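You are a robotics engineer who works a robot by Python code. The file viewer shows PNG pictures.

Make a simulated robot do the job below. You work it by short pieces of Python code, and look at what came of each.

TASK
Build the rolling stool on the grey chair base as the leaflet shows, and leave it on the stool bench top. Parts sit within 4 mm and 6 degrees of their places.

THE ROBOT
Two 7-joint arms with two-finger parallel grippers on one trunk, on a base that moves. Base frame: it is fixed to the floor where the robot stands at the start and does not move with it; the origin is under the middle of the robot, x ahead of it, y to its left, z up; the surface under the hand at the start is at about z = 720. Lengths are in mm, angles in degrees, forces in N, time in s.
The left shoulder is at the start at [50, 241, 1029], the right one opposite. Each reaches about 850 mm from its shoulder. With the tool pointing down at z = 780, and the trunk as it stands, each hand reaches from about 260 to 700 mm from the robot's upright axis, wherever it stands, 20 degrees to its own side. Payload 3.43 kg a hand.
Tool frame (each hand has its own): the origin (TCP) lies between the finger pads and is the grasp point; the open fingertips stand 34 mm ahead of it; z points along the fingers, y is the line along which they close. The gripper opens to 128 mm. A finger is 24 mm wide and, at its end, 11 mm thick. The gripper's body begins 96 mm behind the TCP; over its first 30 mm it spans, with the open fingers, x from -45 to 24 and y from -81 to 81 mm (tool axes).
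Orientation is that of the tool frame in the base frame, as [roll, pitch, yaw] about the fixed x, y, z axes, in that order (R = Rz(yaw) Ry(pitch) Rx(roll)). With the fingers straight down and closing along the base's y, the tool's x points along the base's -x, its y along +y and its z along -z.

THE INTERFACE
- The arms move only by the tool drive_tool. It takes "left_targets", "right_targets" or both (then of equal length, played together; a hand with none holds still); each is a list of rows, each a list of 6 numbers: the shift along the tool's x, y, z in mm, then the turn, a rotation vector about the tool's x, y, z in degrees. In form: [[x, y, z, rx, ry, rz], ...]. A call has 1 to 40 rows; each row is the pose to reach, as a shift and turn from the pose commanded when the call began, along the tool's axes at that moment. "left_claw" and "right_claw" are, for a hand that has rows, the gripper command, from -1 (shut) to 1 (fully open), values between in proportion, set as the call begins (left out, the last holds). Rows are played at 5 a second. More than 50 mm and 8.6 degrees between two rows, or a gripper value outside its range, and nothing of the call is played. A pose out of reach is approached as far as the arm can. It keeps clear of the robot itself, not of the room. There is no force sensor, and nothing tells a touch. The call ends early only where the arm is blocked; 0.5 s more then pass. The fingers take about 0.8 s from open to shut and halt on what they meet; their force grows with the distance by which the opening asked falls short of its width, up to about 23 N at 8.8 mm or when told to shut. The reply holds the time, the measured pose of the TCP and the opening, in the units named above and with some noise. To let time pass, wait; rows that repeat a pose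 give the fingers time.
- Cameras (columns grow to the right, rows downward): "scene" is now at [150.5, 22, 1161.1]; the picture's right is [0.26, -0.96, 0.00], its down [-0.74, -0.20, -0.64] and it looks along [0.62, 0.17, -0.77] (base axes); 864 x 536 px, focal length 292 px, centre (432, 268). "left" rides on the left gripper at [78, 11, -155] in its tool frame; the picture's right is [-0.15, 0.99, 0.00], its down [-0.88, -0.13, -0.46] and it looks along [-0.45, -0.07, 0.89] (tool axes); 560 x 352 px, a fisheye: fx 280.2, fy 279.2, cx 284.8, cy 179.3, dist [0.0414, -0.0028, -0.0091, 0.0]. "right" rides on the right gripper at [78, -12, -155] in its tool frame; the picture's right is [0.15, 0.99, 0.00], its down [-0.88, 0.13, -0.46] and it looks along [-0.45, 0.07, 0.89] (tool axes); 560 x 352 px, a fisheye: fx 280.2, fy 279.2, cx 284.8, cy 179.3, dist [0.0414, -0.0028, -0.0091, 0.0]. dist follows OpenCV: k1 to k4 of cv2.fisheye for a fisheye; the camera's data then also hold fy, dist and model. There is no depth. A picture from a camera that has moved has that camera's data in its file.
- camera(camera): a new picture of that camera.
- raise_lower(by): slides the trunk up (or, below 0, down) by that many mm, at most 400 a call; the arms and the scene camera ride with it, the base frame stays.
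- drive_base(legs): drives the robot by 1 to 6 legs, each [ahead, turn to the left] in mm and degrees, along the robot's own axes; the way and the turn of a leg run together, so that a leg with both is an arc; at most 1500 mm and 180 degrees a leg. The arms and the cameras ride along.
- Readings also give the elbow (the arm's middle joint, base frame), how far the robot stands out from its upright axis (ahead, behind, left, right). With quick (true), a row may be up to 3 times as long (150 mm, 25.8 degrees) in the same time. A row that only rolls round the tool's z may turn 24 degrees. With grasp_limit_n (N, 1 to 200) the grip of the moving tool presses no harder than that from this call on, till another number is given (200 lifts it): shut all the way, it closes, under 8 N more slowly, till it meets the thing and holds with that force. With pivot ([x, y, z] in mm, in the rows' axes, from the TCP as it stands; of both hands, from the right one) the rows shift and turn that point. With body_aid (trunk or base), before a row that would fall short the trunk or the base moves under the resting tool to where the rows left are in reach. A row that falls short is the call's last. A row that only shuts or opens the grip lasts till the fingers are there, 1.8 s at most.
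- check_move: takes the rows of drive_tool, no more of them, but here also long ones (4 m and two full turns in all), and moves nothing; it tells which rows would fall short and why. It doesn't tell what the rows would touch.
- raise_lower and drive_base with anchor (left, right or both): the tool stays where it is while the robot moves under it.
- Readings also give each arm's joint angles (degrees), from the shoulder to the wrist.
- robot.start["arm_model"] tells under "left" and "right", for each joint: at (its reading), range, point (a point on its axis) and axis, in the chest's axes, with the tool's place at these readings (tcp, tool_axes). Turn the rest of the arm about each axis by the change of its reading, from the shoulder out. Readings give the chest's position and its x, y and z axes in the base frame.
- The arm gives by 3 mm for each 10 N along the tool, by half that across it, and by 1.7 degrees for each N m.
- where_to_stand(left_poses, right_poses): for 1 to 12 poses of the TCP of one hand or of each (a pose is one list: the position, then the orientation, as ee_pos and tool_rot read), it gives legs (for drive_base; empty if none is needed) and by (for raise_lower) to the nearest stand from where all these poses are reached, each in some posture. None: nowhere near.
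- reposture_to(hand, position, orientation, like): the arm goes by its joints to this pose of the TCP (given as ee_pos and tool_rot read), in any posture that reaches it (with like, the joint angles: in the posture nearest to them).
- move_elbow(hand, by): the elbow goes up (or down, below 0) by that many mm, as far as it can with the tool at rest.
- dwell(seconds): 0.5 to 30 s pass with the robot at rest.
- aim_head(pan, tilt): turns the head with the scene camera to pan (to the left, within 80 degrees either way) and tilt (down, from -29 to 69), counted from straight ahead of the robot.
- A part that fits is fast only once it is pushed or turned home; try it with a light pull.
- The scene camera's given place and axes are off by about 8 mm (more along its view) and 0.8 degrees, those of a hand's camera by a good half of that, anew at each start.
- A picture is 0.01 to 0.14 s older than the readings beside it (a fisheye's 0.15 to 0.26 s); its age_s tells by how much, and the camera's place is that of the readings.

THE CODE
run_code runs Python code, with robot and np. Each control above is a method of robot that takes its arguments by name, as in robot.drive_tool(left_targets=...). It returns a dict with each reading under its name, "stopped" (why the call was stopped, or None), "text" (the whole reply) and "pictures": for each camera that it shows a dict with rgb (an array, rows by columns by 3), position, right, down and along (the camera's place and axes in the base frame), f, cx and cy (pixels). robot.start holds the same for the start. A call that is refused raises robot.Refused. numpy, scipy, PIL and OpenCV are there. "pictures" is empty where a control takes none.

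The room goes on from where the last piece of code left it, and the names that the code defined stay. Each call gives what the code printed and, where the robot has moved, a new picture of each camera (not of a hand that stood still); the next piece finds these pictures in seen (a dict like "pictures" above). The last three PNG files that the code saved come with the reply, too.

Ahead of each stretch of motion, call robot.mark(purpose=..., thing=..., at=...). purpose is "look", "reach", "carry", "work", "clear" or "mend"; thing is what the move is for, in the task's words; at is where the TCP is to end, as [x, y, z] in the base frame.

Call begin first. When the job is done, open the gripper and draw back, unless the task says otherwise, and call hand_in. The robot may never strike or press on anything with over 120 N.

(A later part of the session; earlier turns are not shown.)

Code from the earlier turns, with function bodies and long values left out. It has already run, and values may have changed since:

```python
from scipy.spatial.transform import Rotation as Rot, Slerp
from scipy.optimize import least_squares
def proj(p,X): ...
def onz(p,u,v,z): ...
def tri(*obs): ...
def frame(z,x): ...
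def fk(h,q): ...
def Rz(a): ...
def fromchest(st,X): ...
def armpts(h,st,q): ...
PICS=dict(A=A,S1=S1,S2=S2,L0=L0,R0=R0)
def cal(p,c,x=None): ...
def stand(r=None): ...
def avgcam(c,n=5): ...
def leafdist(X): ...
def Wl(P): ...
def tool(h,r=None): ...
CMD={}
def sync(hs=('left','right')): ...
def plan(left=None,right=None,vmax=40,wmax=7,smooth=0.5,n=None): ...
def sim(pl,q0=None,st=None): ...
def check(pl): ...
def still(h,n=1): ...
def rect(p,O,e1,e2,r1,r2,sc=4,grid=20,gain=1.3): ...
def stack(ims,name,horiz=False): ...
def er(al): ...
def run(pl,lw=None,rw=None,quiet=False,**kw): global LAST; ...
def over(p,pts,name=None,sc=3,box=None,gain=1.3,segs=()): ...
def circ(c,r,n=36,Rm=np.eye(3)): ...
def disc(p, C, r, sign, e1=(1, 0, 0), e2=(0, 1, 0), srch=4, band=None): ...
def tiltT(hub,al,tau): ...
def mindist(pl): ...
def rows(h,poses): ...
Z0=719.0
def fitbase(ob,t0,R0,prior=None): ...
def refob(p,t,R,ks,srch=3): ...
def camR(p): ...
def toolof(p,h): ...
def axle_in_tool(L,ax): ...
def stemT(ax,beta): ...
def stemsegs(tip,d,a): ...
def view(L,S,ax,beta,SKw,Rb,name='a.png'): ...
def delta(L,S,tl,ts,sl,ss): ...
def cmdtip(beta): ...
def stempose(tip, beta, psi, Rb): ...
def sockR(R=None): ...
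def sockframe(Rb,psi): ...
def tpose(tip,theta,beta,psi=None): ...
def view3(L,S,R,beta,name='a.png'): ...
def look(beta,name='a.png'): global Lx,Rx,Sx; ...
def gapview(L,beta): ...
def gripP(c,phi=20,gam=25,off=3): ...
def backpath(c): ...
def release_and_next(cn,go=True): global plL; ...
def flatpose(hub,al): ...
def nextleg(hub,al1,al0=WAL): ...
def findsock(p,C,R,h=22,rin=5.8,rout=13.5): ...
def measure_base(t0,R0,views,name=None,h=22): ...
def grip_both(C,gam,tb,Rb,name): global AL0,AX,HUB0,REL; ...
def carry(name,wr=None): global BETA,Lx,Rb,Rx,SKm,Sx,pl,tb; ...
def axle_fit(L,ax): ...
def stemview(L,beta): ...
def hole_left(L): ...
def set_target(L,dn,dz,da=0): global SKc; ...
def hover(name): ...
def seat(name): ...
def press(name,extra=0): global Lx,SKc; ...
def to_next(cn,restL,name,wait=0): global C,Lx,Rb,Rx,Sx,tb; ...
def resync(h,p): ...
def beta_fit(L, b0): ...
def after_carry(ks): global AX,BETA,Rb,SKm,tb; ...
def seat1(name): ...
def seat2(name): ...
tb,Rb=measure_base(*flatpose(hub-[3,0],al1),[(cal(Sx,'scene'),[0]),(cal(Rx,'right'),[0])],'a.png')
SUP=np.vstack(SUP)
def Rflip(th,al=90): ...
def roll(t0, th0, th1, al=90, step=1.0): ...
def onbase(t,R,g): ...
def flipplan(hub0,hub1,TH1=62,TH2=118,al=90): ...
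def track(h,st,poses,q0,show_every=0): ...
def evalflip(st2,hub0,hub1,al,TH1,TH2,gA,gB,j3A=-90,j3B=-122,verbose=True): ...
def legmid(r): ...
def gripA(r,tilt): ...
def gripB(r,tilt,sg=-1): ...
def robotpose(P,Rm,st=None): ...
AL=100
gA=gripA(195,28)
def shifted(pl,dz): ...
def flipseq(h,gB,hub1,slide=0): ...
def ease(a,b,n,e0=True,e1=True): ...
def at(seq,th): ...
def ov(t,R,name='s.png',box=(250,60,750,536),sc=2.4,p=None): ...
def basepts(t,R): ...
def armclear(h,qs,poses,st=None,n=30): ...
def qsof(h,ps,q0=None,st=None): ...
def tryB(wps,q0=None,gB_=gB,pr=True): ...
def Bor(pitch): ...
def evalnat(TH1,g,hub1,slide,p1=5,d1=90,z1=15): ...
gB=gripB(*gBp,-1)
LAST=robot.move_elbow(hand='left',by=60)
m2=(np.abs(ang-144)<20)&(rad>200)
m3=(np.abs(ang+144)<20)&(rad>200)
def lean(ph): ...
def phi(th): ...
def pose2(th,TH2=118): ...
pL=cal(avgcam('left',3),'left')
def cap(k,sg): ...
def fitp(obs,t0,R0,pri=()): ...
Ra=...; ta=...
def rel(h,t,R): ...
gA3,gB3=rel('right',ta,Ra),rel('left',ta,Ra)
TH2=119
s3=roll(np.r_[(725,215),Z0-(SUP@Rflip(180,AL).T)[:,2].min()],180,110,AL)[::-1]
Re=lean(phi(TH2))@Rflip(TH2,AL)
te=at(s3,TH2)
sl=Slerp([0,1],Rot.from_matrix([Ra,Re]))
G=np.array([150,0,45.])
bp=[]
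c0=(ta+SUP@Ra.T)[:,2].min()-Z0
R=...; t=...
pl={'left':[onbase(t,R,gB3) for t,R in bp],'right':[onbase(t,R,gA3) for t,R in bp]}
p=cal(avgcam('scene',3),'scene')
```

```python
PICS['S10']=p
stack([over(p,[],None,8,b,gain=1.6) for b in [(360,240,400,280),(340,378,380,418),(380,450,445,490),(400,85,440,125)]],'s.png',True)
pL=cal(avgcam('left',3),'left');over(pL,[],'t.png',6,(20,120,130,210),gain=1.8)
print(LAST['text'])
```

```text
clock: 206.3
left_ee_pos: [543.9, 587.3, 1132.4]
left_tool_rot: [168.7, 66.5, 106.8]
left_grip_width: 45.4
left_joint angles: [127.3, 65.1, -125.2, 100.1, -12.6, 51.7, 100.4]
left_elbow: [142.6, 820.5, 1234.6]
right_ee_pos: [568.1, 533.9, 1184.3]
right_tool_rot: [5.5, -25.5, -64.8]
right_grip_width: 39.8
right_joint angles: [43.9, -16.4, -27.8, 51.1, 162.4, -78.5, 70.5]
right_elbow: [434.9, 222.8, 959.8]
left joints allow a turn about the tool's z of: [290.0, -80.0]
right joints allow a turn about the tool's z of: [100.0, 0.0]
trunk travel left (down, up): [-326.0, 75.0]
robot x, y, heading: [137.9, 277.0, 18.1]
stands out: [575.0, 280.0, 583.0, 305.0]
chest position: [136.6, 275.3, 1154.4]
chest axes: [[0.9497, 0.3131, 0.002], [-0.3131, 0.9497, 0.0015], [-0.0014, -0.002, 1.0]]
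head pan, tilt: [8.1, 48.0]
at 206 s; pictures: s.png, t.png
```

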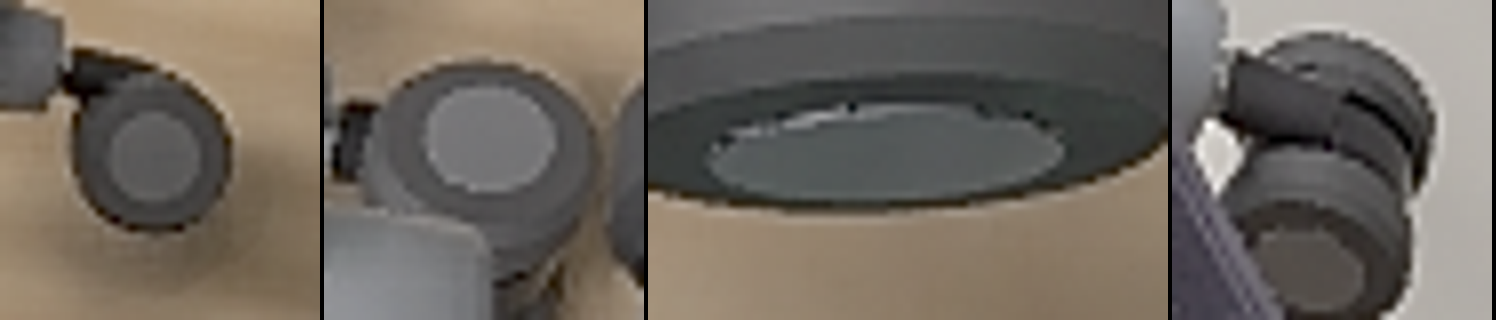

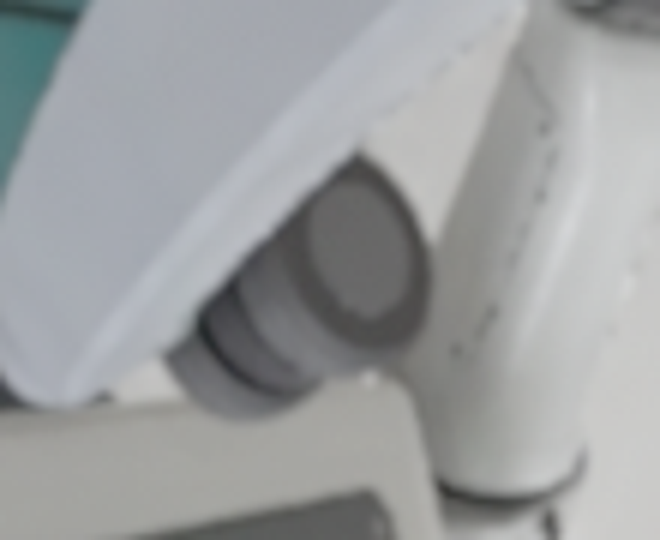

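```python
px=lambda b,x,y,off,sc=8:(b[0]+(x-off+.5)/sc-.5,b[1]+(y+.5)/sc-.5)
obs=[(cap(3,-1),p,*px((360,240),154,156,0)),(cap(2,-1),p,*px((340,378),490,139,324)),(cap(1,1),p,*px((380,450),887,152,648)),(cap(4,-1),p,*px((400,85),1304,268,1172)),(cap(1,-1),pL,*px((20,120),357,246,0,6))]
ta,Ra=fitp(obs,*bp[-1],[(gA[0],tool('right')[0],6),(gB[0],tool('left')[0],6)])
print((ta+SUP[m2]@Ra.T)[:,2].min()-Z0,(ta+SUP[m3]@Ra.T)[:,2].min()-Z0)
print('theta',np.degrees(np.arctan2(Ra[2,0],Ra[2,2])))
for h in ('left','right'): print(h,Ra.T@(tool(h)[0]-ta),gA[0] if h=='right' else gB[0],(Ra.T@tool(h)[1])[:,2].round(2))
for m in (m2,m3): X=ta+SUP[m]@Ra.T;print('contact',X[X[:,2].argmin()])
ov(ta,Ra,box=(250,0,650,536),sc=2.2,p=p)
```

```text
t [ 678.9  472.4 1031.6] d rot (axis flip, er, z) [-9.4 -0.1 -0.5] res [ 0.4  0.1 -0.3  0.7  1.2 -1.3  0.6 -0.6 -4.   0.1 -1.1  1.   1.4 -0.8  0.  -0.6 -0.5 -0.1 -0. ]
7.097773919779684 5.731985275299962
theta 109.54628289479885
left [117.1  -4.7  28.9] [113.6   0.   29.2] [-0.1 -0.   1. ]
right [185.7  -5.3  66.7] [191.2   0.   57.2] [ 0.7  0.  -0.7]
contact [517.8 391.7 726.1]
contact [860.2 459.7 724.7]
at 206 s; pictures: s.png
```

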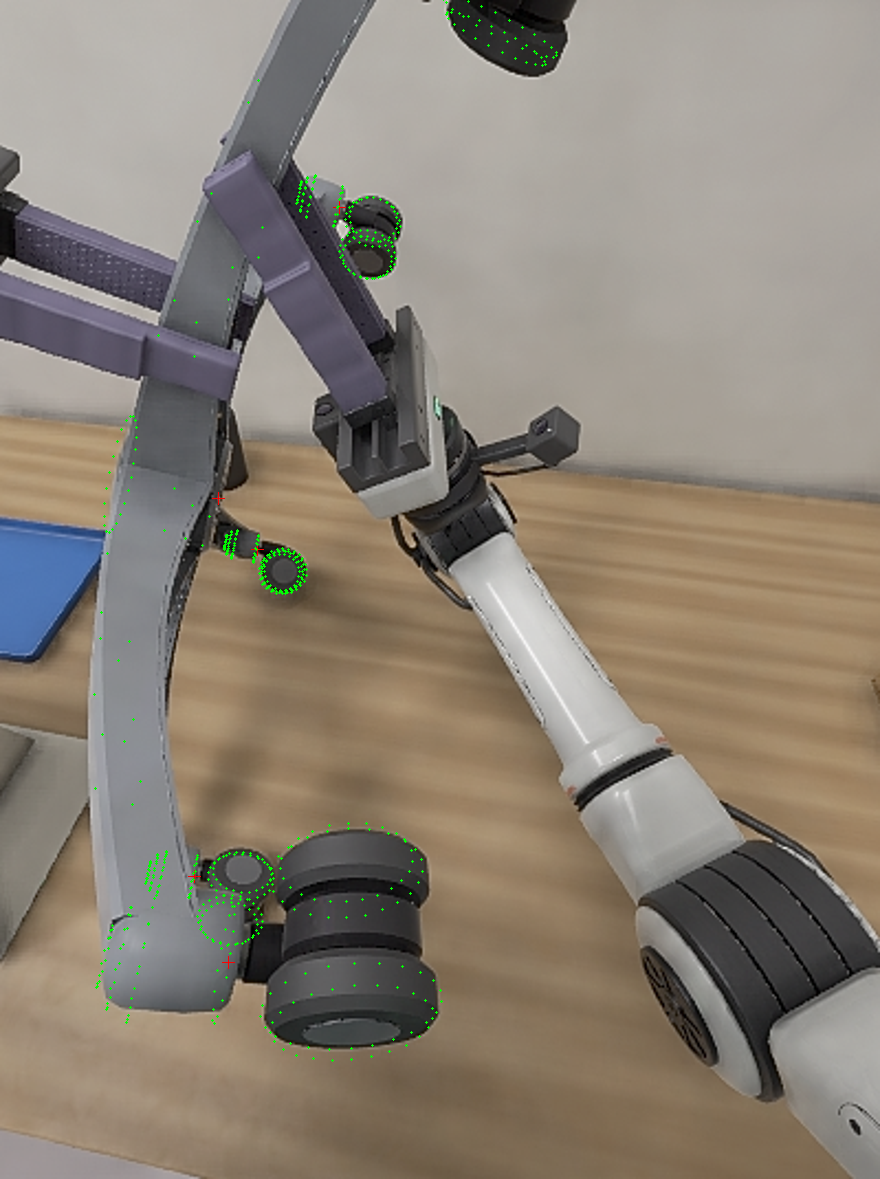

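```python
Hn=np.array([689,425.7,Z0])
def hinge(dth): 
    Q=Rot.from_rotvec(er(AL-90)*dth,degrees=True).as_matrix();return Q
Q=hinge(5);print('theta',np.degrees(np.arctan2((Q@Ra)[2,0],(Q@Ra)[2,2])))
Pl,Rl=tool('left');Pr,Rr=tool('right')
def wp(d): Q=hinge(d);return (Hn+Q@(Pl-Hn)-[0,0,1],Rl),(Hn+Q@(Pr-Hn)-[0,0,1],Rr)
W_=[wp(d) for d in (0,.5,1.7,3.2,4.4,5)]
pl={'left':[w[0] for w in W_],'right':[w[1] for w in W_]};sim(pl);check(pl)
robot.mark(purpose='work',thing='grey chair base (turn it over)',at=Wl(pl['left'][-1][0]))
run(pl)
tb,Rb_=Hn+hinge(5)@(ta-Hn),hinge(5)@Ra
p=cal(avgcam('scene',3),'scene');ov(tb,Rb_,box=(200,0,650,536),sc=2.2,p=p)
```

```text
theta 114.55421496237612
 sim left 6 rows; clr 106 margin 22 err 0.2 q [ 126.    60.7 -124.3  101.9  -11.3   45.7  101.1]
 sim right 6 rows; clr 244 margin 2 err 0.2 q [ 41.9 -12.3 -25.8  55.1 162.3 -79.3  74.2]
 check: right hand would fall short: row 1, 2 (row 1: the arm would meet the robot's body; short by 14.0 mm and 1.0 degrees; another posture of the arm reaches the last pose; with body_aid the robot looks for a place from which the rows are in reach)
t 206.9 stop None st [211.5 226.    1.6 125. ] ["right hand out of reach, approached as far as the arm can: row 1 (row 1: the arm would meet the robot's body; short by 14.0 mm and 1.0 degrees)", "left joints allow a turn about the tool's z of: [290.0, -80.0]", "right joints allow a turn about the tool's z of: [100.0, 0.0]"]
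  left [ 687.9  406.4 1132.5] w 45.4 q [ 127   65 -125  100  -13   51  101] el [ 371.  747. 1233.] clr 105
  right [ 695.6  346.1 1183.3] w 39.5 q [ 44 -16 -28  52 162 -78  71] el [482.  88. 954.] clr 247
  err left [-7.7 35.   4.3] [-0.2 -0.1 -0. ]
  err right [-8.6 37.   8.5] [0.1 0.  0. ]
Traceback (most recent call last):
  File "code119", line 10, in <module>
    run(pl)
    ~~~^^^^
  File "code29", line 23, in run
    if bad: raise RuntimeError('move ended early')
            ^^^^^^^^^^^^^^^^^^^^^^^^^^^^^^^^^^^^^^
RuntimeError: move ended early
at 207 s; pictures: scene
```

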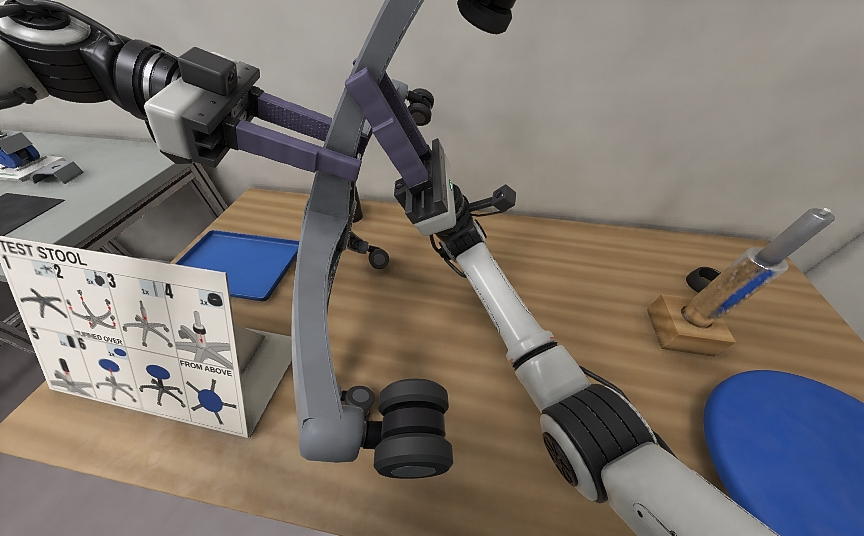

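```python
CMD['left']=W_[0][0];CMD['right']=tool('right')
robot.mark(purpose='clear',thing='grey chair base',at=Wl(CMD['right'][0]))
run({'right':still('right',1)},rw=72)
```

```text
t 207.8 stop None st [211.5 225.9   1.5 124.9] ["right joints allow a turn about the tool's z of: [100.0, 0.0]"]
  left [ 688.4  406.7 1132.9] w 45.4 q [ 128   65 -125  101  -13   51  101] el [ 366.  747. 1235.] clr 105
  right [ 698.   346.6 1168.1] w 71.7 q [ 42 -15 -28  52 162 -78  71] el [479.  85. 946.] clr 245
  err right [  2.4   0.5 -15.2] [-1.6  0.8  0. ]
at 208 s; pictures: scene, right
```

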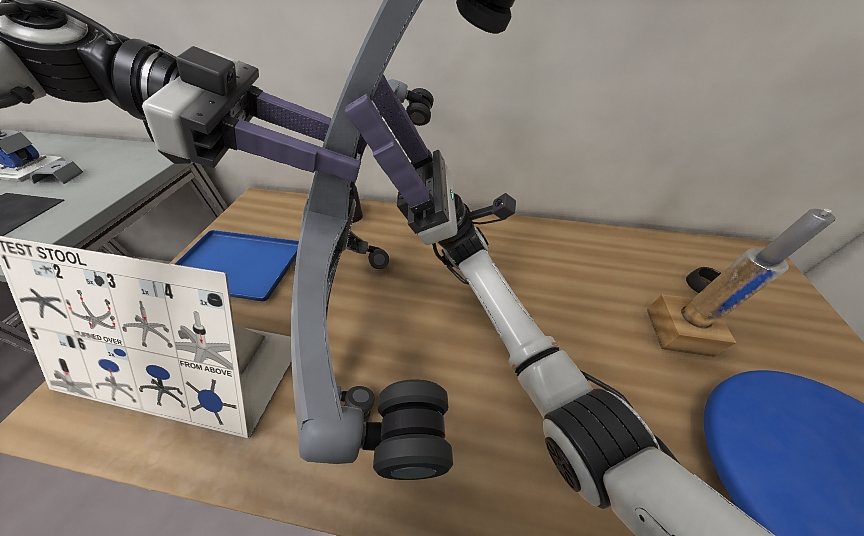

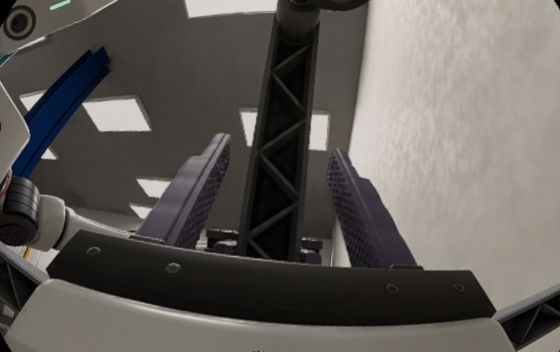

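```python
sync(('right',))
PICS['S11']=avgcam('scene',4)
LX=np.array([799,-236.])
def liftsegs(c,prof): return [circ(np.r_[c,z],r,48) for r,z in prof]
prof=[(25,780),(25,930),(14,930),(14,1030)]
ims=[]
for k in ['A','S1','S5','S7','S11']:
    q=PICS[k];q=cal(q,'scene') if k!='x' else q
    a=proj(q,np.array([np.r_[LX,719],np.r_[LX,1050]]));print(k,a.round(),q['position'].round())
q=cal(PICS['S7'],'scene');q2=cal(PICS['S11'],'scene')
stack([over(q,[np.r_[LX,1044]],None,4,(630,215,830,375),segs=liftsegs(LX,prof)),over(q2,[np.r_[LX,1044]],None,4,(640,195,850,365),segs=liftsegs(LX,prof))],'s.png',True)
```

```text
A [[508. 186.]
 [547.  17.]] [ 167.  -31. 1158.]
S1 [[ 798.  385.]
 [1025.  209.]] [ 158.   47. 1184.]
S5 [[731. 285.]
 [869. 170.]] [ 362.  587. 1328.]
S7 [[667. 339.]
 [803. 228.]] [ 384.  237. 1328.]
S11 [[678. 331.]
 [831. 206.]] [ 384.  237. 1288.]
at 208 s; pictures: s.png
```

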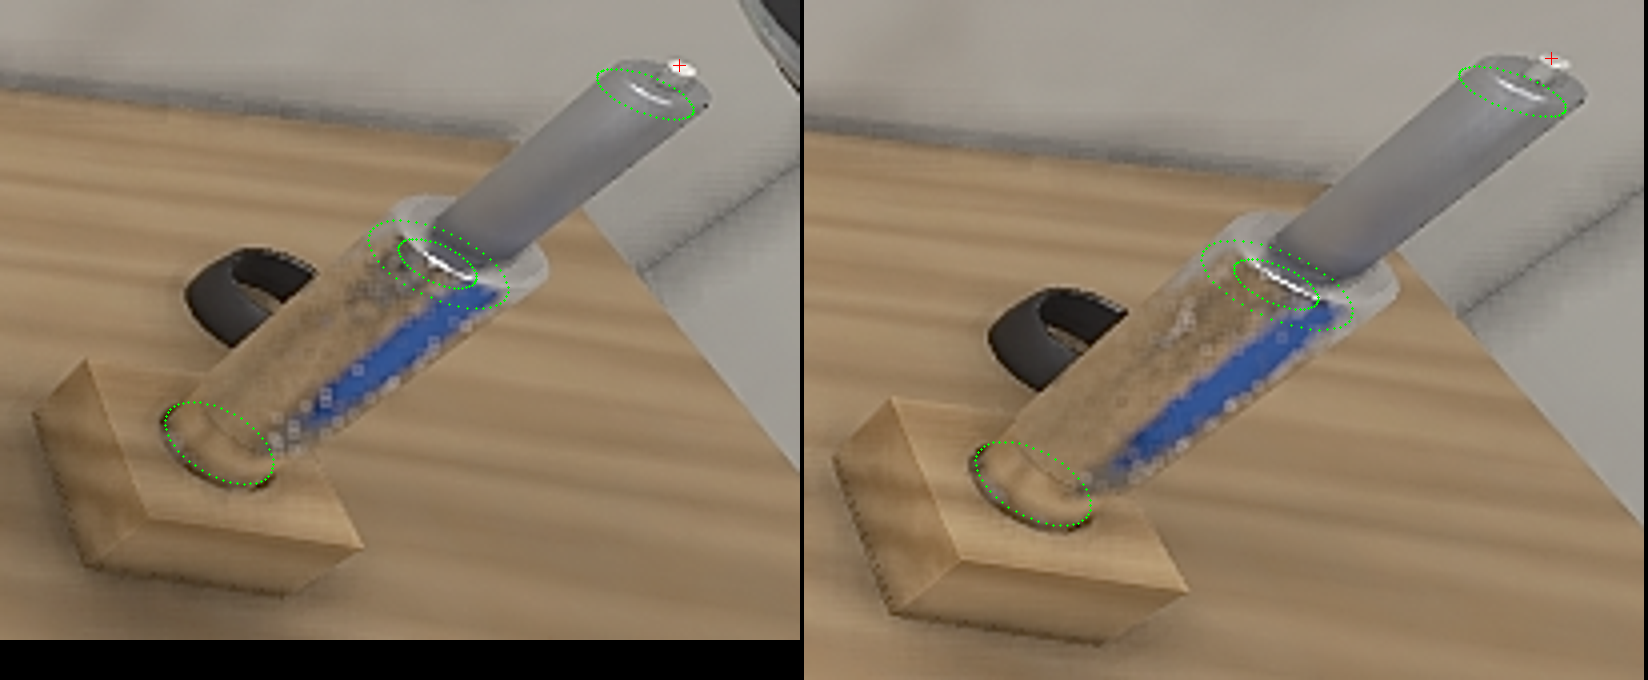

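```python
ax=np.cross(Ra[:,2],[0,0,-1]);tot=np.degrees(np.arccos(-Ra[2,2]));ax/=np.linalg.norm(ax);print(ax,tot)
def Rlow(d): return Rot.from_rotvec(ax*d,degrees=True).as_matrix()@Ra
ds=np.linspace(0,tot,72);t=ta.copy();TL=[t.copy()];b0=(ta+SUP@Ra.T)[:,2].min()-Z0
for a,b in zip(ds[:-1],ds[1:]):
    Rm=Rlow((a+b)/2);k2=(SUP[m2]@Rm.T)[:,2].argmin();k3=(SUP[m3]@Rm.T)[:,2].argmin();c=(SUP[m2][k2]+SUP[m3][k3])/2
    t=t+Rlow(a)@c-Rlow(b)@c;t[2]=Z0-(SUP@Rlow(b).T)[:,2].min()+b0*np.cos(np.radians(90*b/tot));TL.append(t.copy())
TL=np.array(TL);print(TL[-1],np.degrees(np.arctan2(Rlow(tot)[1,0],Rlow(tot)[0,0])))
def low(d): return np.array([np.interp(d,ds,TL[:,i]) for i in range(3)]),Rlow(d)
gB4=rel('left',ta,Ra);print(gB4[0])
def Bpose(d,lag=22,slide=0):
    t,R=low(d);t=t+[0,slide*(d/tot)**2,0];Rh=Rot.from_rotvec(ax*(d-lag*d/tot),degrees=True).as_matrix()@CMD['left'][1];return t+R@gB4[0],Rh
def hz(yaw,pitch=0): # horizontal tool, camera up; pitch>0 points down
    s,c=np.sin(np.radians(pitch)),np.cos(np.radians(pitch));return Rz(yaw)@frame((c,0,-s),(s,0,c))
Pr,Rr=CMD['right'];ZG=915;YW=-8
Pg=np.r_[LX,ZG];Rg=hz(YW,0)
Rp=plan(right=[(Pr-Rr[:,2]*60,Rr,.8),(np.array([690,130,1060.]),hz(70,-25)),(np.array([690,-120,980.]),hz(15,0)),(Pg-Rg[:,2]*105,Rg)])['right'];print(len(Rp))
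dd=[0]*6+list(ease(0,tot-3,22));Rp=Rp+[Rp[-1]]*(len(dd)-len(Rp))
pl={'left':[Bpose(d) for d in dd],'right':Rp};sim(pl);check(pl)
bp=[low(d) for d in dd];qr=qsof('right',Rp)
print(armclear('right',qr,bp));print(armclear('left',qsof('left',pl['left']),bp,n=29))
for q in qr[::3]: print(q.round(),fromchest(stand(),fk('right',q)[2][3]).round())
```

```text
[1.  0.2 0. ] 70.48609132535861
[742.1 151.5 880.3] -82.27991252303171
[116.2  -4.6  29.2]
24
 sim left 28 rows; clr 106 margin 1 err 0.2 q [  90.   -22.1 -112.3   32.2  -61.2   59.8  144.4]
 sim right 28 rows; clr 245 margin 2 err 0.1 q [-27.9  28.1  19.8 116.8 161.1   7.9  52.2]
 check: left hand would fall short: row 27, 28 (row 27: the arm would meet the robot's body; short by 7.0 mm and 1.0 degrees; no clear posture reaches the last pose from here; it does with the base 100.0 mm ahead and 0.0 to the left; with body_aid the robot looks for a place from which the rows are in reach)
[-11.   9.  33.  57.  82. 104. 109. 112. 109. 104.  97.  90.  82.  73.  64.  55.  50.  48.  44.  45.  51.  63.  73.  77.  74.  80.  87.  91.]
[53. 53. 53. 53. 53. 53. 53. 53. 53. 53. 53. 53. 53. 53. 53. 54. 53. 51. 50. 48. 47. 45. 44. 42. 41. 39. 38. 38.]
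[ 43. -15. -28.  51. 162. -79.  71.] [479.  82. 948.]
[ 37.  -6. -29.  56. 162. -79.  71.] [463.  35. 918.]
[ 26.  16. -30.  85. 161. -58.  73.] [415. -87. 890.]
[ 16.  37. -26. 103. 161. -43.  75.] [ 361. -193.  918.]
[ -3.  48. -10. 115. 161. -29.  74.] [ 282. -240.  942.]
[-23.  50.   7. 122. 161. -15.  72.] [ 216. -255.  965.]
[-36.  50.  19. 126. 161.   0.  70.] [ 175. -257.  984.]
[-31.  34.  19. 120. 161.   7.  57.] [ 157. -193.  926.]
[-28.  28.  20. 117. 161.   8.  52.] [ 161. -169.  906.]
[-28.  28.  20. 117. 161.   8.  52.] [ 161. -169.  906.]
at 208 s; pictures: scene
```

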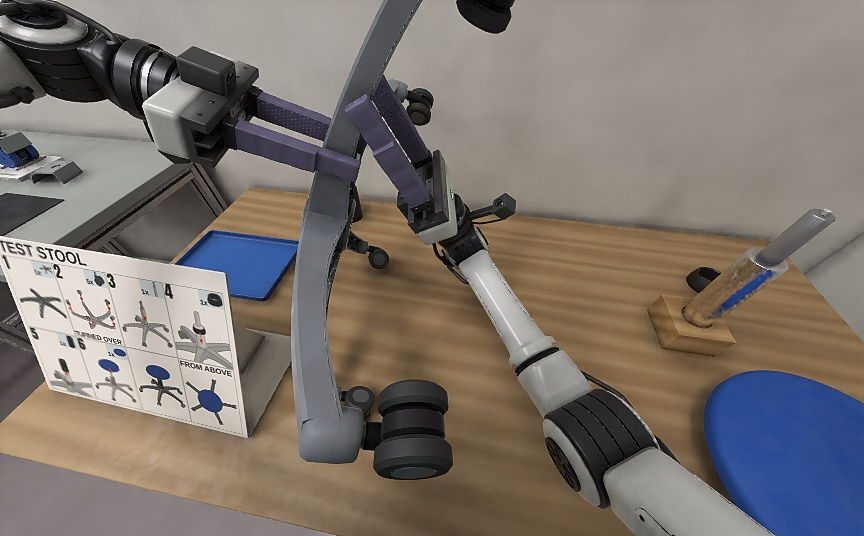

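```python
q2=cal(PICS['S11'],'scene')
print([onz(q2,*px((640,195),x,y,804,4),779).round() for x,y in [(893,398),(960,560),(1187,591)]],[onz(q2,*px((640,195),x,y,804,4),719).round() for x,y in [(833,458),(893,613),(1102,643)]])
def sstep(x): x=np.clip(x,0,1);return x*x*(3-2*x)
SL=np.array([-10,42,0.])
def low2(d): t,R=low(d);return t+SL*sstep((d-48)/18),R
def Bpose(d,lag=30):
    t,R=low2(d);Rh=Rot.from_rotvec(ax*(d-lag*d/tot),degrees=True).as_matrix()@CMD0[1];return t+R@gB4[0],Rh
CMD0=CMD['left']
Rp=plan(right=[(Pr-Rr[:,2]*60,Rr,.8),(np.array([700,130,1060.]),hz(70,-25)),(np.array([700,-130,975.]),hz(12,0)),(Pg-Rg[:,2]*100,Rg)])['right'];print(len(Rp))
dd=[0]*7+list(ease(0,48,17));dd2=list(ease(48,tot,12))
pl={'left':[Bpose(d) for d in dd+dd2],'right':Rp+[Rp[-1]]*(len(dd+dd2)-len(Rp))};sim(pl);check(pl)
bp=[low2(d) for d in dd+dd2];qr=qsof('right',pl['right'])
print(armclear('right',qr,bp));print(armclear('left',qsof('left',pl['left']),bp,n=29))
def seatclr(h,q):
    X,r=armpts(h,stand(),q);return (np.hypot(np.maximum(0,np.hypot(X[:,0]-533,X[:,1]+319)-158),np.maximum(0,X[:,2]-800))-r).min()
def liftclr(h,q,n=30):
    X,r=armpts(h,stand(),q);return (np.hypot(np.hypot(X[:,0]-LX[0],X[:,1]-LX[1]),np.maximum(0,X[:,2]-1040))-25-r)[:n].min()
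print('seat',[round(seatclr('right',q)) for q in qr[::2]],'lift',[round(liftclr('right',q)) for q in qr[::2]])
print('leaf',[round(leafdist(basepts(*b)).min()) for b in bp[::3]],low2(tot)[0])
```

```text
[array([ 845., -185.,  779.]), array([ 746., -184.,  779.]), array([ 747., -284.,  779.])] [array([ 847., -186.,  719.]), array([ 749., -187.,  719.]), array([ 749., -287.,  719.])]
24
 sim left 36 rows; clr 106 margin 8 err 0.2 q [ 101.9  -15.3 -137.    54.9  -28.4   36.9  136.2]
 sim right 36 rows; clr 245 margin 2 err 0.1 q [-27.   28.5  19.3 116.1 161.1   8.2  52.3]
 check: every row is in reach
[-11.   9.  33.  58.  83. 104. 111. 119. 122. 121. 116. 110. 104.  97.  90.  83.  77.  73.  69.  65.  70.  84.  95.  95.  92.  86.  81.  81.  86.
  94.  98. 103. 111. 118. 125. 128.]
[53. 53. 53. 53. 53. 53. 53. 53. 53. 53. 53. 53. 53. 53. 54. 52. 50. 48. 46. 44. 42. 41. 40. 39. 39. 38. 37. 35. 34. 32. 31. 29. 28. 26. 26. 25.]
seat [225, 210, 133, 76, 59, 79, 95, 107, 114, 119, 98, 62, 59, 59, 59, 59, 59, 59] lift [360, 342, 285, 226, 178, 161, 149, 125, 120, 100, 55, 31, 30, 30, 30, 30, 30, 30]
leaf [86, 86, 86, 101, 113, 123, 135, 147, 151, 146, 133, 134] [732.1 193.5 880.3]
at 208 s; pictures: scene
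```

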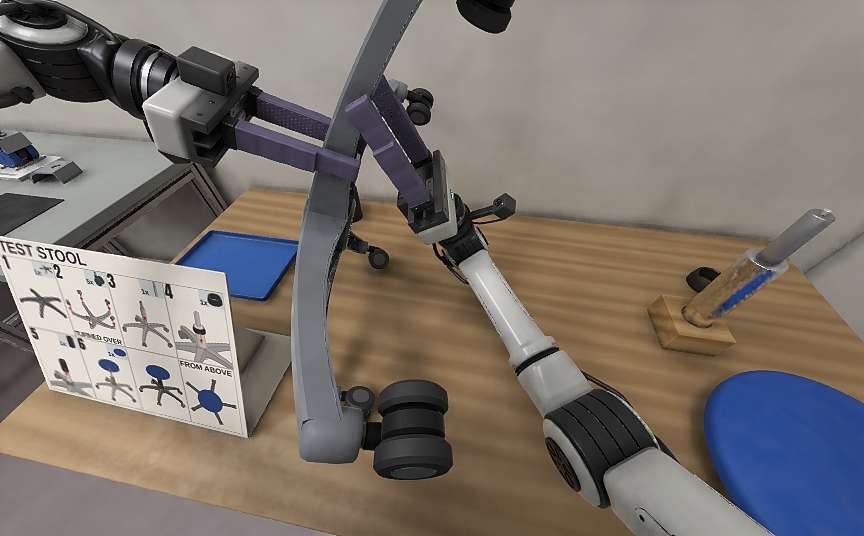

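```python
def Bpose(d,lag=29):
    t,R=low2(d);Rh=Rot.from_rotvec(ax*(d-lag*np.clip((d-16)/(tot-16),0,1)),degrees=True).as_matrix()@CMD0[1];return t+R@gB4[0],Rh
pl={'left':[Bpose(d) for d in dd],'right':Rp};sim(pl);check(pl)
robot.mark(purpose='work',thing='grey chair base (turn it over)',at=Wl(Bpose(tot)[0]))
run(pl,rw=80)
p=cal(avgcam('scene',3),'scene');ov(*low2(48),box=(250,100,750,536),sc=2.4,p=p)
```

```text
sim left 24 rows; clr 106 margin 16 err 0.2 q [ 119.1   -0.2 -131.1   74.5  -20.4   34.3  131.4]
 sim right 24 rows; clr 245 margin 2 err 0.1 q [-27.   28.5  19.3 116.1 161.1   8.2  52.3]
 check: every row is in reach
t 213.9 stop None st [211.5 225.9   1.5 125.3] ["left joints allow a turn about the tool's z of: [330.0, -60.0]", "right joints allow a turn about the tool's z of: [120.0, -310.0]"]
  left [746.  113.  986.7] w 45.1 q [ 119   -1 -131   74  -20   35  131] el [ 535.  455. 1296.] clr 262
  right [ 699.5 -219.7  912.6] w 79.3 q [-33  46  11 116 115  22 111] el [ 172. -241.  966.] clr 627
  err left [-0.9 -1.5 -1.1] [ 0.2  0.5 -0.4]
  err right [-0.5  2.4 -2.4] [ 0.1 -0.1  0.1]
at 214 s; pictures: scene, right, left, s.png
```

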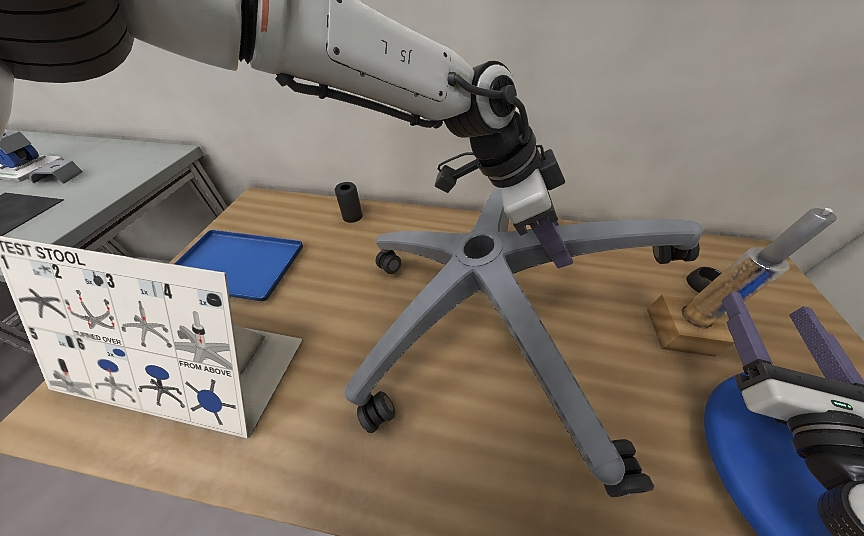

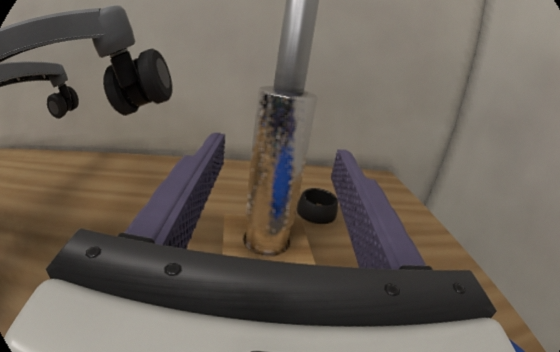

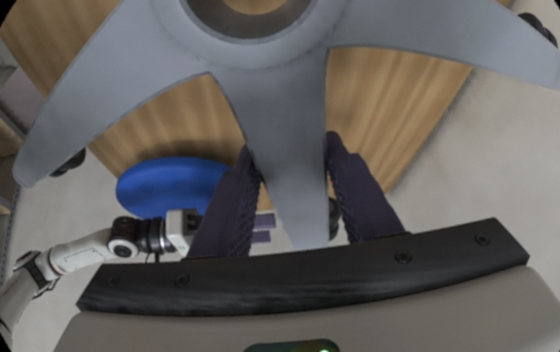

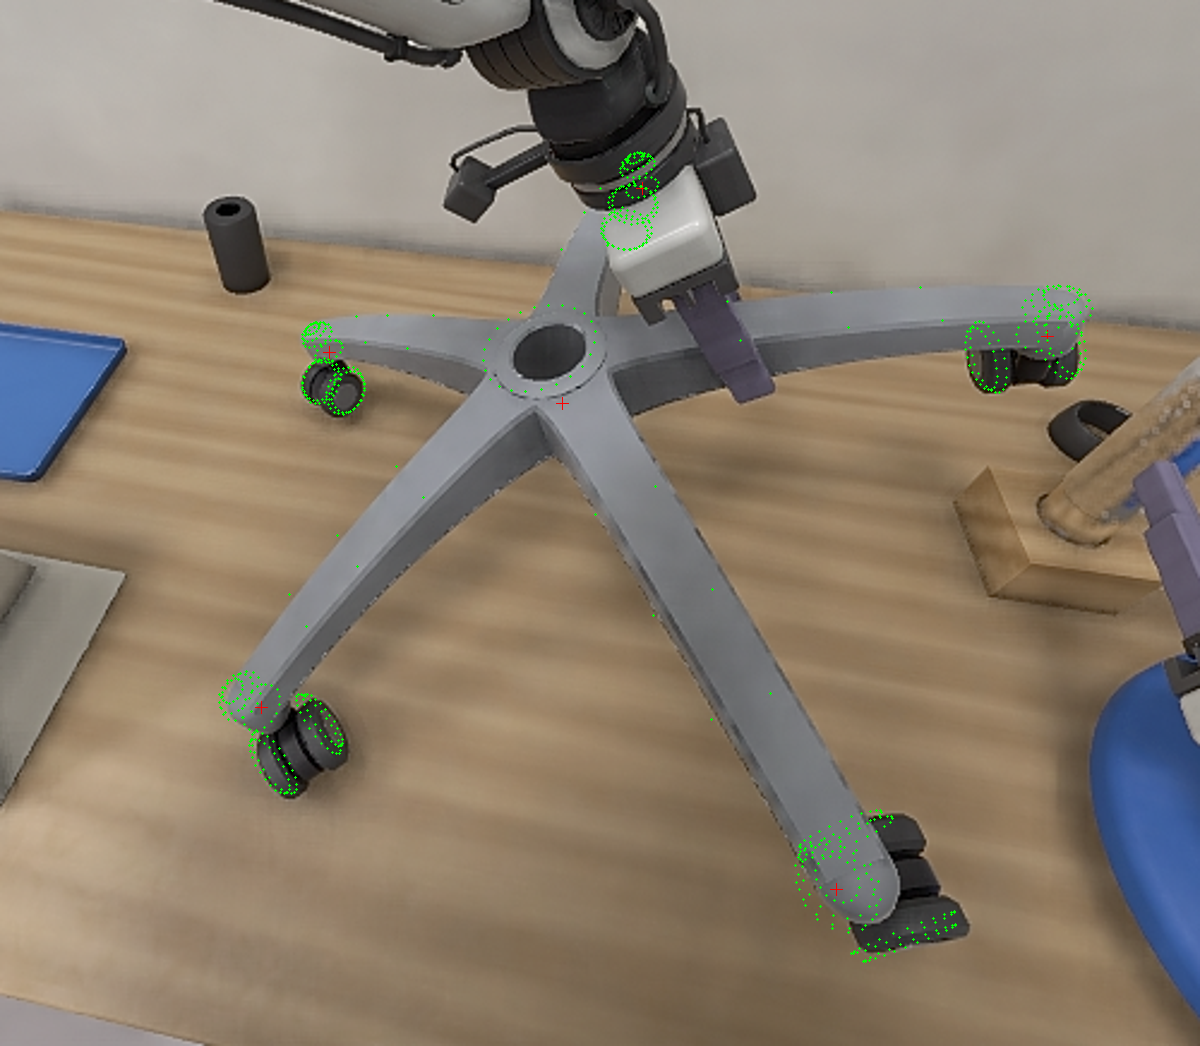

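```python
PICS['R12']=avgcam('right',4)
SL=np.array([-8,40,0.])
def low2(d): t,R=low(d);return t+SL*sstep((d-54)/13.5),R
dd2=[48.8,50.3,52.3,54.5,56.7,58.8,60.7,62.4,64,65.5,66.9,68.1,69.1,69.9,tot]
pl={'left':[Bpose(d) for d in dd2]};sim(pl)
c=robot.check_move(left_targets=rows('left',pl['left']))['text'];print(c);assert 'every row' in c
robot.mark(purpose='work',thing='grey chair base (turn it over)',at=Wl(pl['left'][-1][0]))
run(pl)
p=cal(avgcam('scene',3),'scene');ov(*low2(tot),box=(250,100,750,536),sc=2.4,p=p)
```

```text
sim left 15 rows; clr 222 margin 7 err 0.2 q [ 100.7  -15.8 -135.5   52.5  -31.4   39.3  137.7]
every row is in reach
t 217.3 stop None st [211.4 226.    1.6 124.4] ["left joints allow a turn about the tool's z of: [320.0, -30.0]"]
  left [753.5  78.  861.2] w 44.9 q [  99  -12 -127   54  -43   42  144] el [ 550.  396. 1189.] clr 206
  right [ 697.7 -220.3  913.1] w 79.3 q [-34  46  11 116 115  22 110] el [ 171. -241.  965.] clr 626
  err left [-0.7  1.  10.1] [-0.6  0.4  0.6]
at 217 s; pictures: scene, right, left, s.png
```

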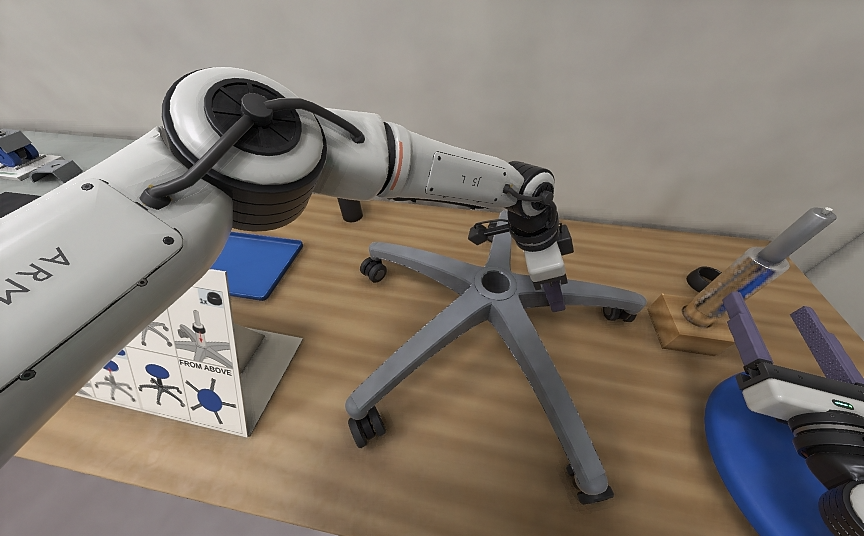

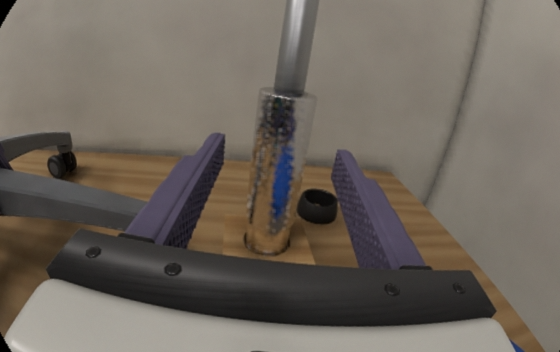

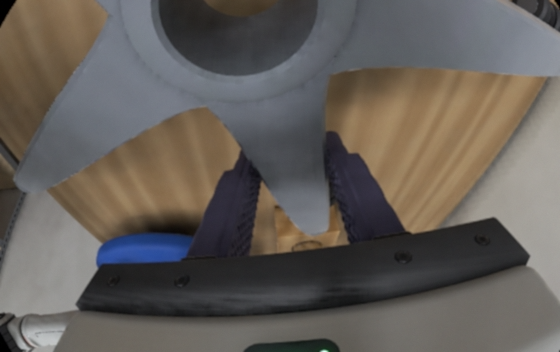

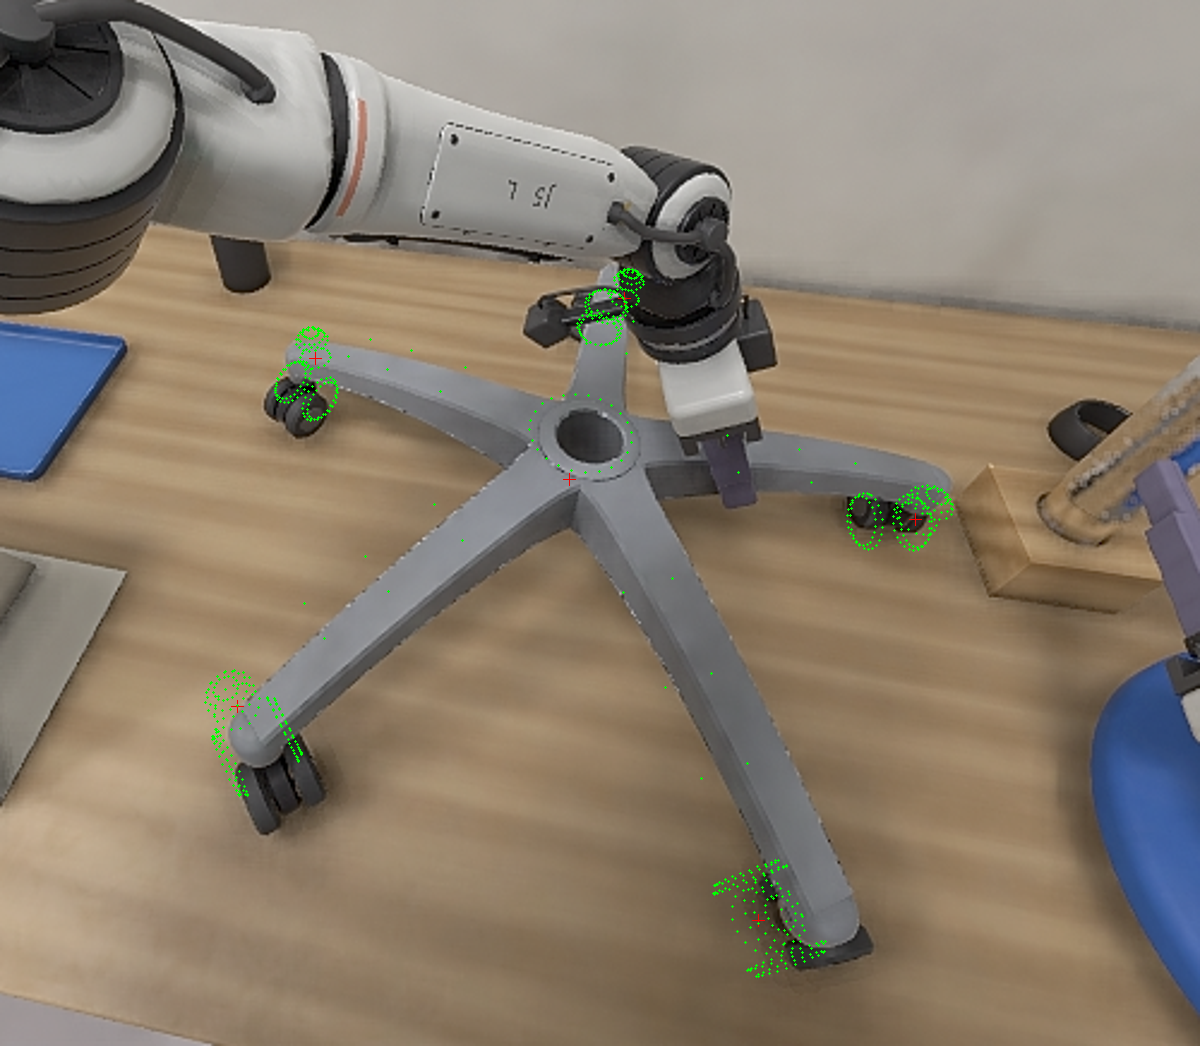

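```python
pR=cal(avgcam('right',4),'right');PICS['R13']=pR
prof=[(25,779),(25,950),(14,950),(14,1036)]
over(pR,[],'s.png',4,(200,0,380,280),segs=liftsegs(LX,prof)+[circ(np.array([942,-354,719.]),35,40),circ(np.array([942,-354,754.]),30,40)])
print(toolof(pR,'right')[0] if False else '',tool('right')[0],CMD['right'][0])
Pl,Rl=tool('left')
PV,RV=np.array([722,375,1045.]),hz(-95,30)
plL=plan(left=[(Pl-Rl[:,2]*70,Rl,.8),(PV,RV)]) ;
sim(plL)
```

```text
[ 697.7 -220.3  913.1] [ 700.  -222.1  915. ]
 sim left 30 rows; clr 80 margin 0 err 57.3 q [ 133.6   50.7 -147.   123.4   89.2    2.3  172. ]
at 217 s; pictures: s.png
```

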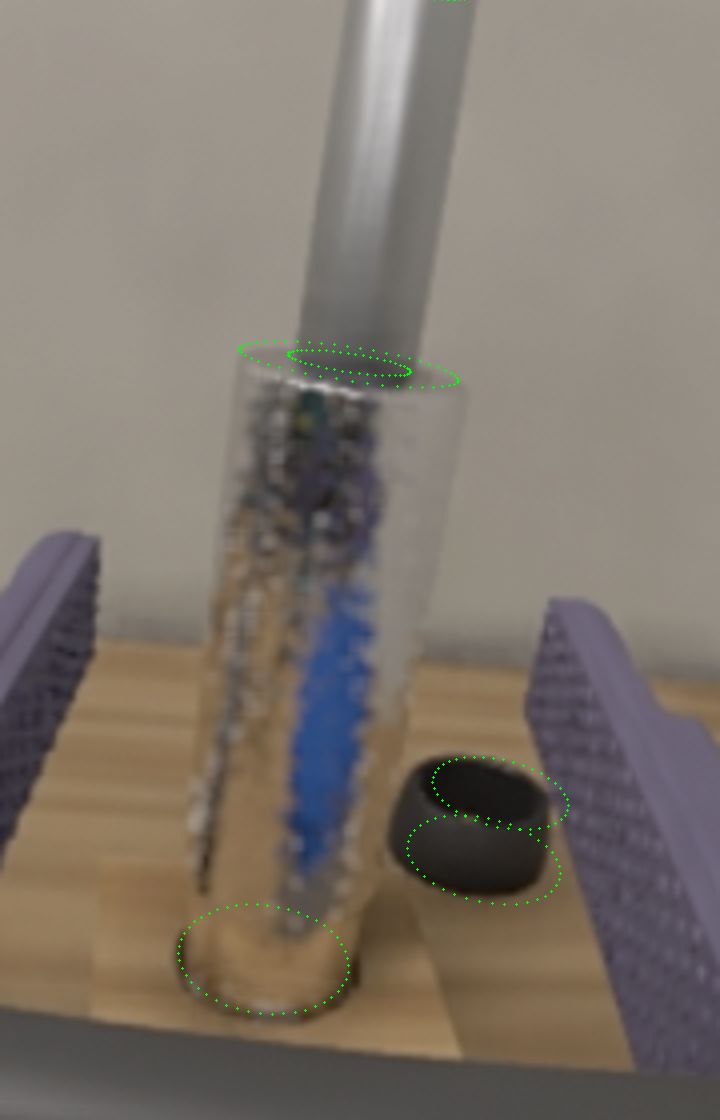

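```python
Pc,Rc=CMD['left']
robot.mark(purpose='clear',thing='grey chair base',at=Wl(np.array([735,400,1010.])))
run({'left':[(Pc+[0,0,9],Rc)]*2},lw=74,quiet=True);print(LAST['left_grip_width'])
Pc,Rc=CMD['left']
Pg=np.array([800,-238,916.])
pl=plan(left=[(Pc-Rc[:,2]*65,Rc,.8),(np.array([735,400,1010.]),Rc)],right=[(Pg,Rg,.5)])
sim(pl);c=robot.check_move(**{h+'_targets':rows(h,p) for h,p in pl.items()})['text'];print(c);assert 'every row' in c and LAST['left_grip_width']>65
robot.mark(purpose='reach',thing='gas lift',at=Wl(Pg))
run(pl)
```

```text
74.1
 sim left 13 rows; clr 135 margin 10 err 0.1 q [ 126.    38.4 -131.4   89.4  -41.8   56.8  124.5]
 sim right 13 rows; clr 627 margin 28 err 0.2 q [ -6.2  51.3  -6.2  99.1 126.1  21.  104.6]
every row is in reach
t 221.7 stop None st [211.5 225.9   1.5 125.1] ["left joints allow a turn about the tool's z of: [310.0, -60.0]", "right joints allow a turn about the tool's z of: [120.0, -310.0]"]
  left [ 732.4  400.6 1008.8] w 74.1 q [ 121   41 -124   90  -48   59  128] el [ 464.  666. 1273.] clr 133
  right [ 798.3 -237.3  913.8] w 79.3 q [ -7  50  -4  99 124  20 105] el [ 271. -246.  953.] clr 627
  err left [-2.6  0.6 -1.2] [-0.2 -0.1 -0.1]
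  err right [-1.7  0.7 -2.2] [ 0.1 -0.3  0.1]
at 222 s; pictures: scene, right, left
```

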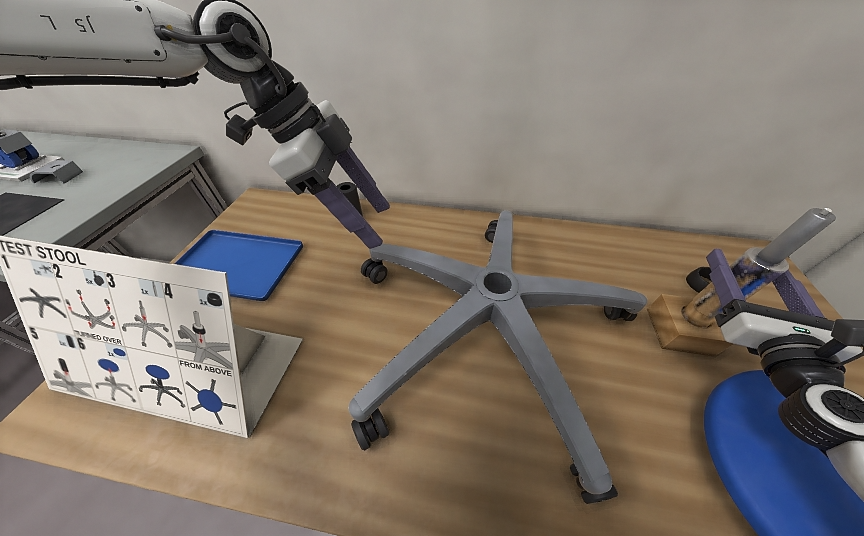

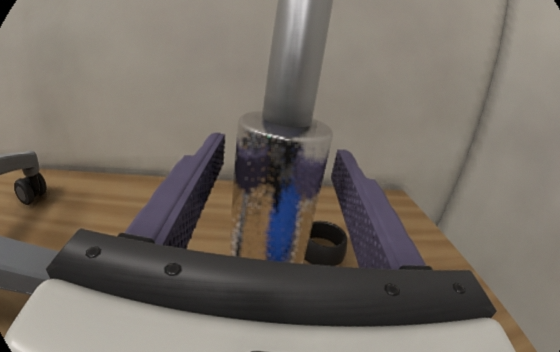

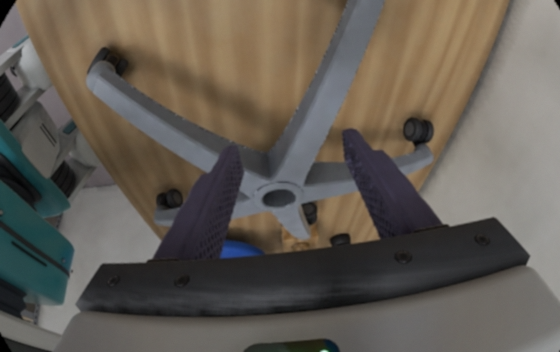

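```python
pS=cal(avgcam('scene',5),'scene');pL=cal(avgcam('left',5),'left');pR=cal(avgcam('right',4),'right');PICS.update(S14=pS,L14=pL,R14=pR)
C0=onz(pS,497,282,880);print(C0)
ob=[]
for q in (pS,pL):
    C,r,e=disc(q,C0,25,-1,srch=5);print(C,r,e);ob.append((q,*proj(q,C)))
print(tri(*ob))
HB=np.array(C0)
stack([rect(q,np.r_[C0[:2],880],(0,-1,0),(1,0,0),(-60,60),(-60,60),5,20,1.6) for q in (pS,pL)],'s.png',True)
over(pR,[],'t.png',4,(200,0,380,280),segs=liftsegs(LX,prof)+[circ(np.array([942,-354,719.]),35,40),circ(np.array([942,-354,754.]),30,40)])
```

```text
[731.5 180.8 880. ]
[730.5 180.6 880. ] 24.750990759829275 0.19730235201283008
[733.4 179.9 880. ] 24.33365223345759 0.3798342928829612
(array([732.7, 179.9, 879.1]), [1.1, 1.1])
at 222 s; pictures: s.png, t.png
```

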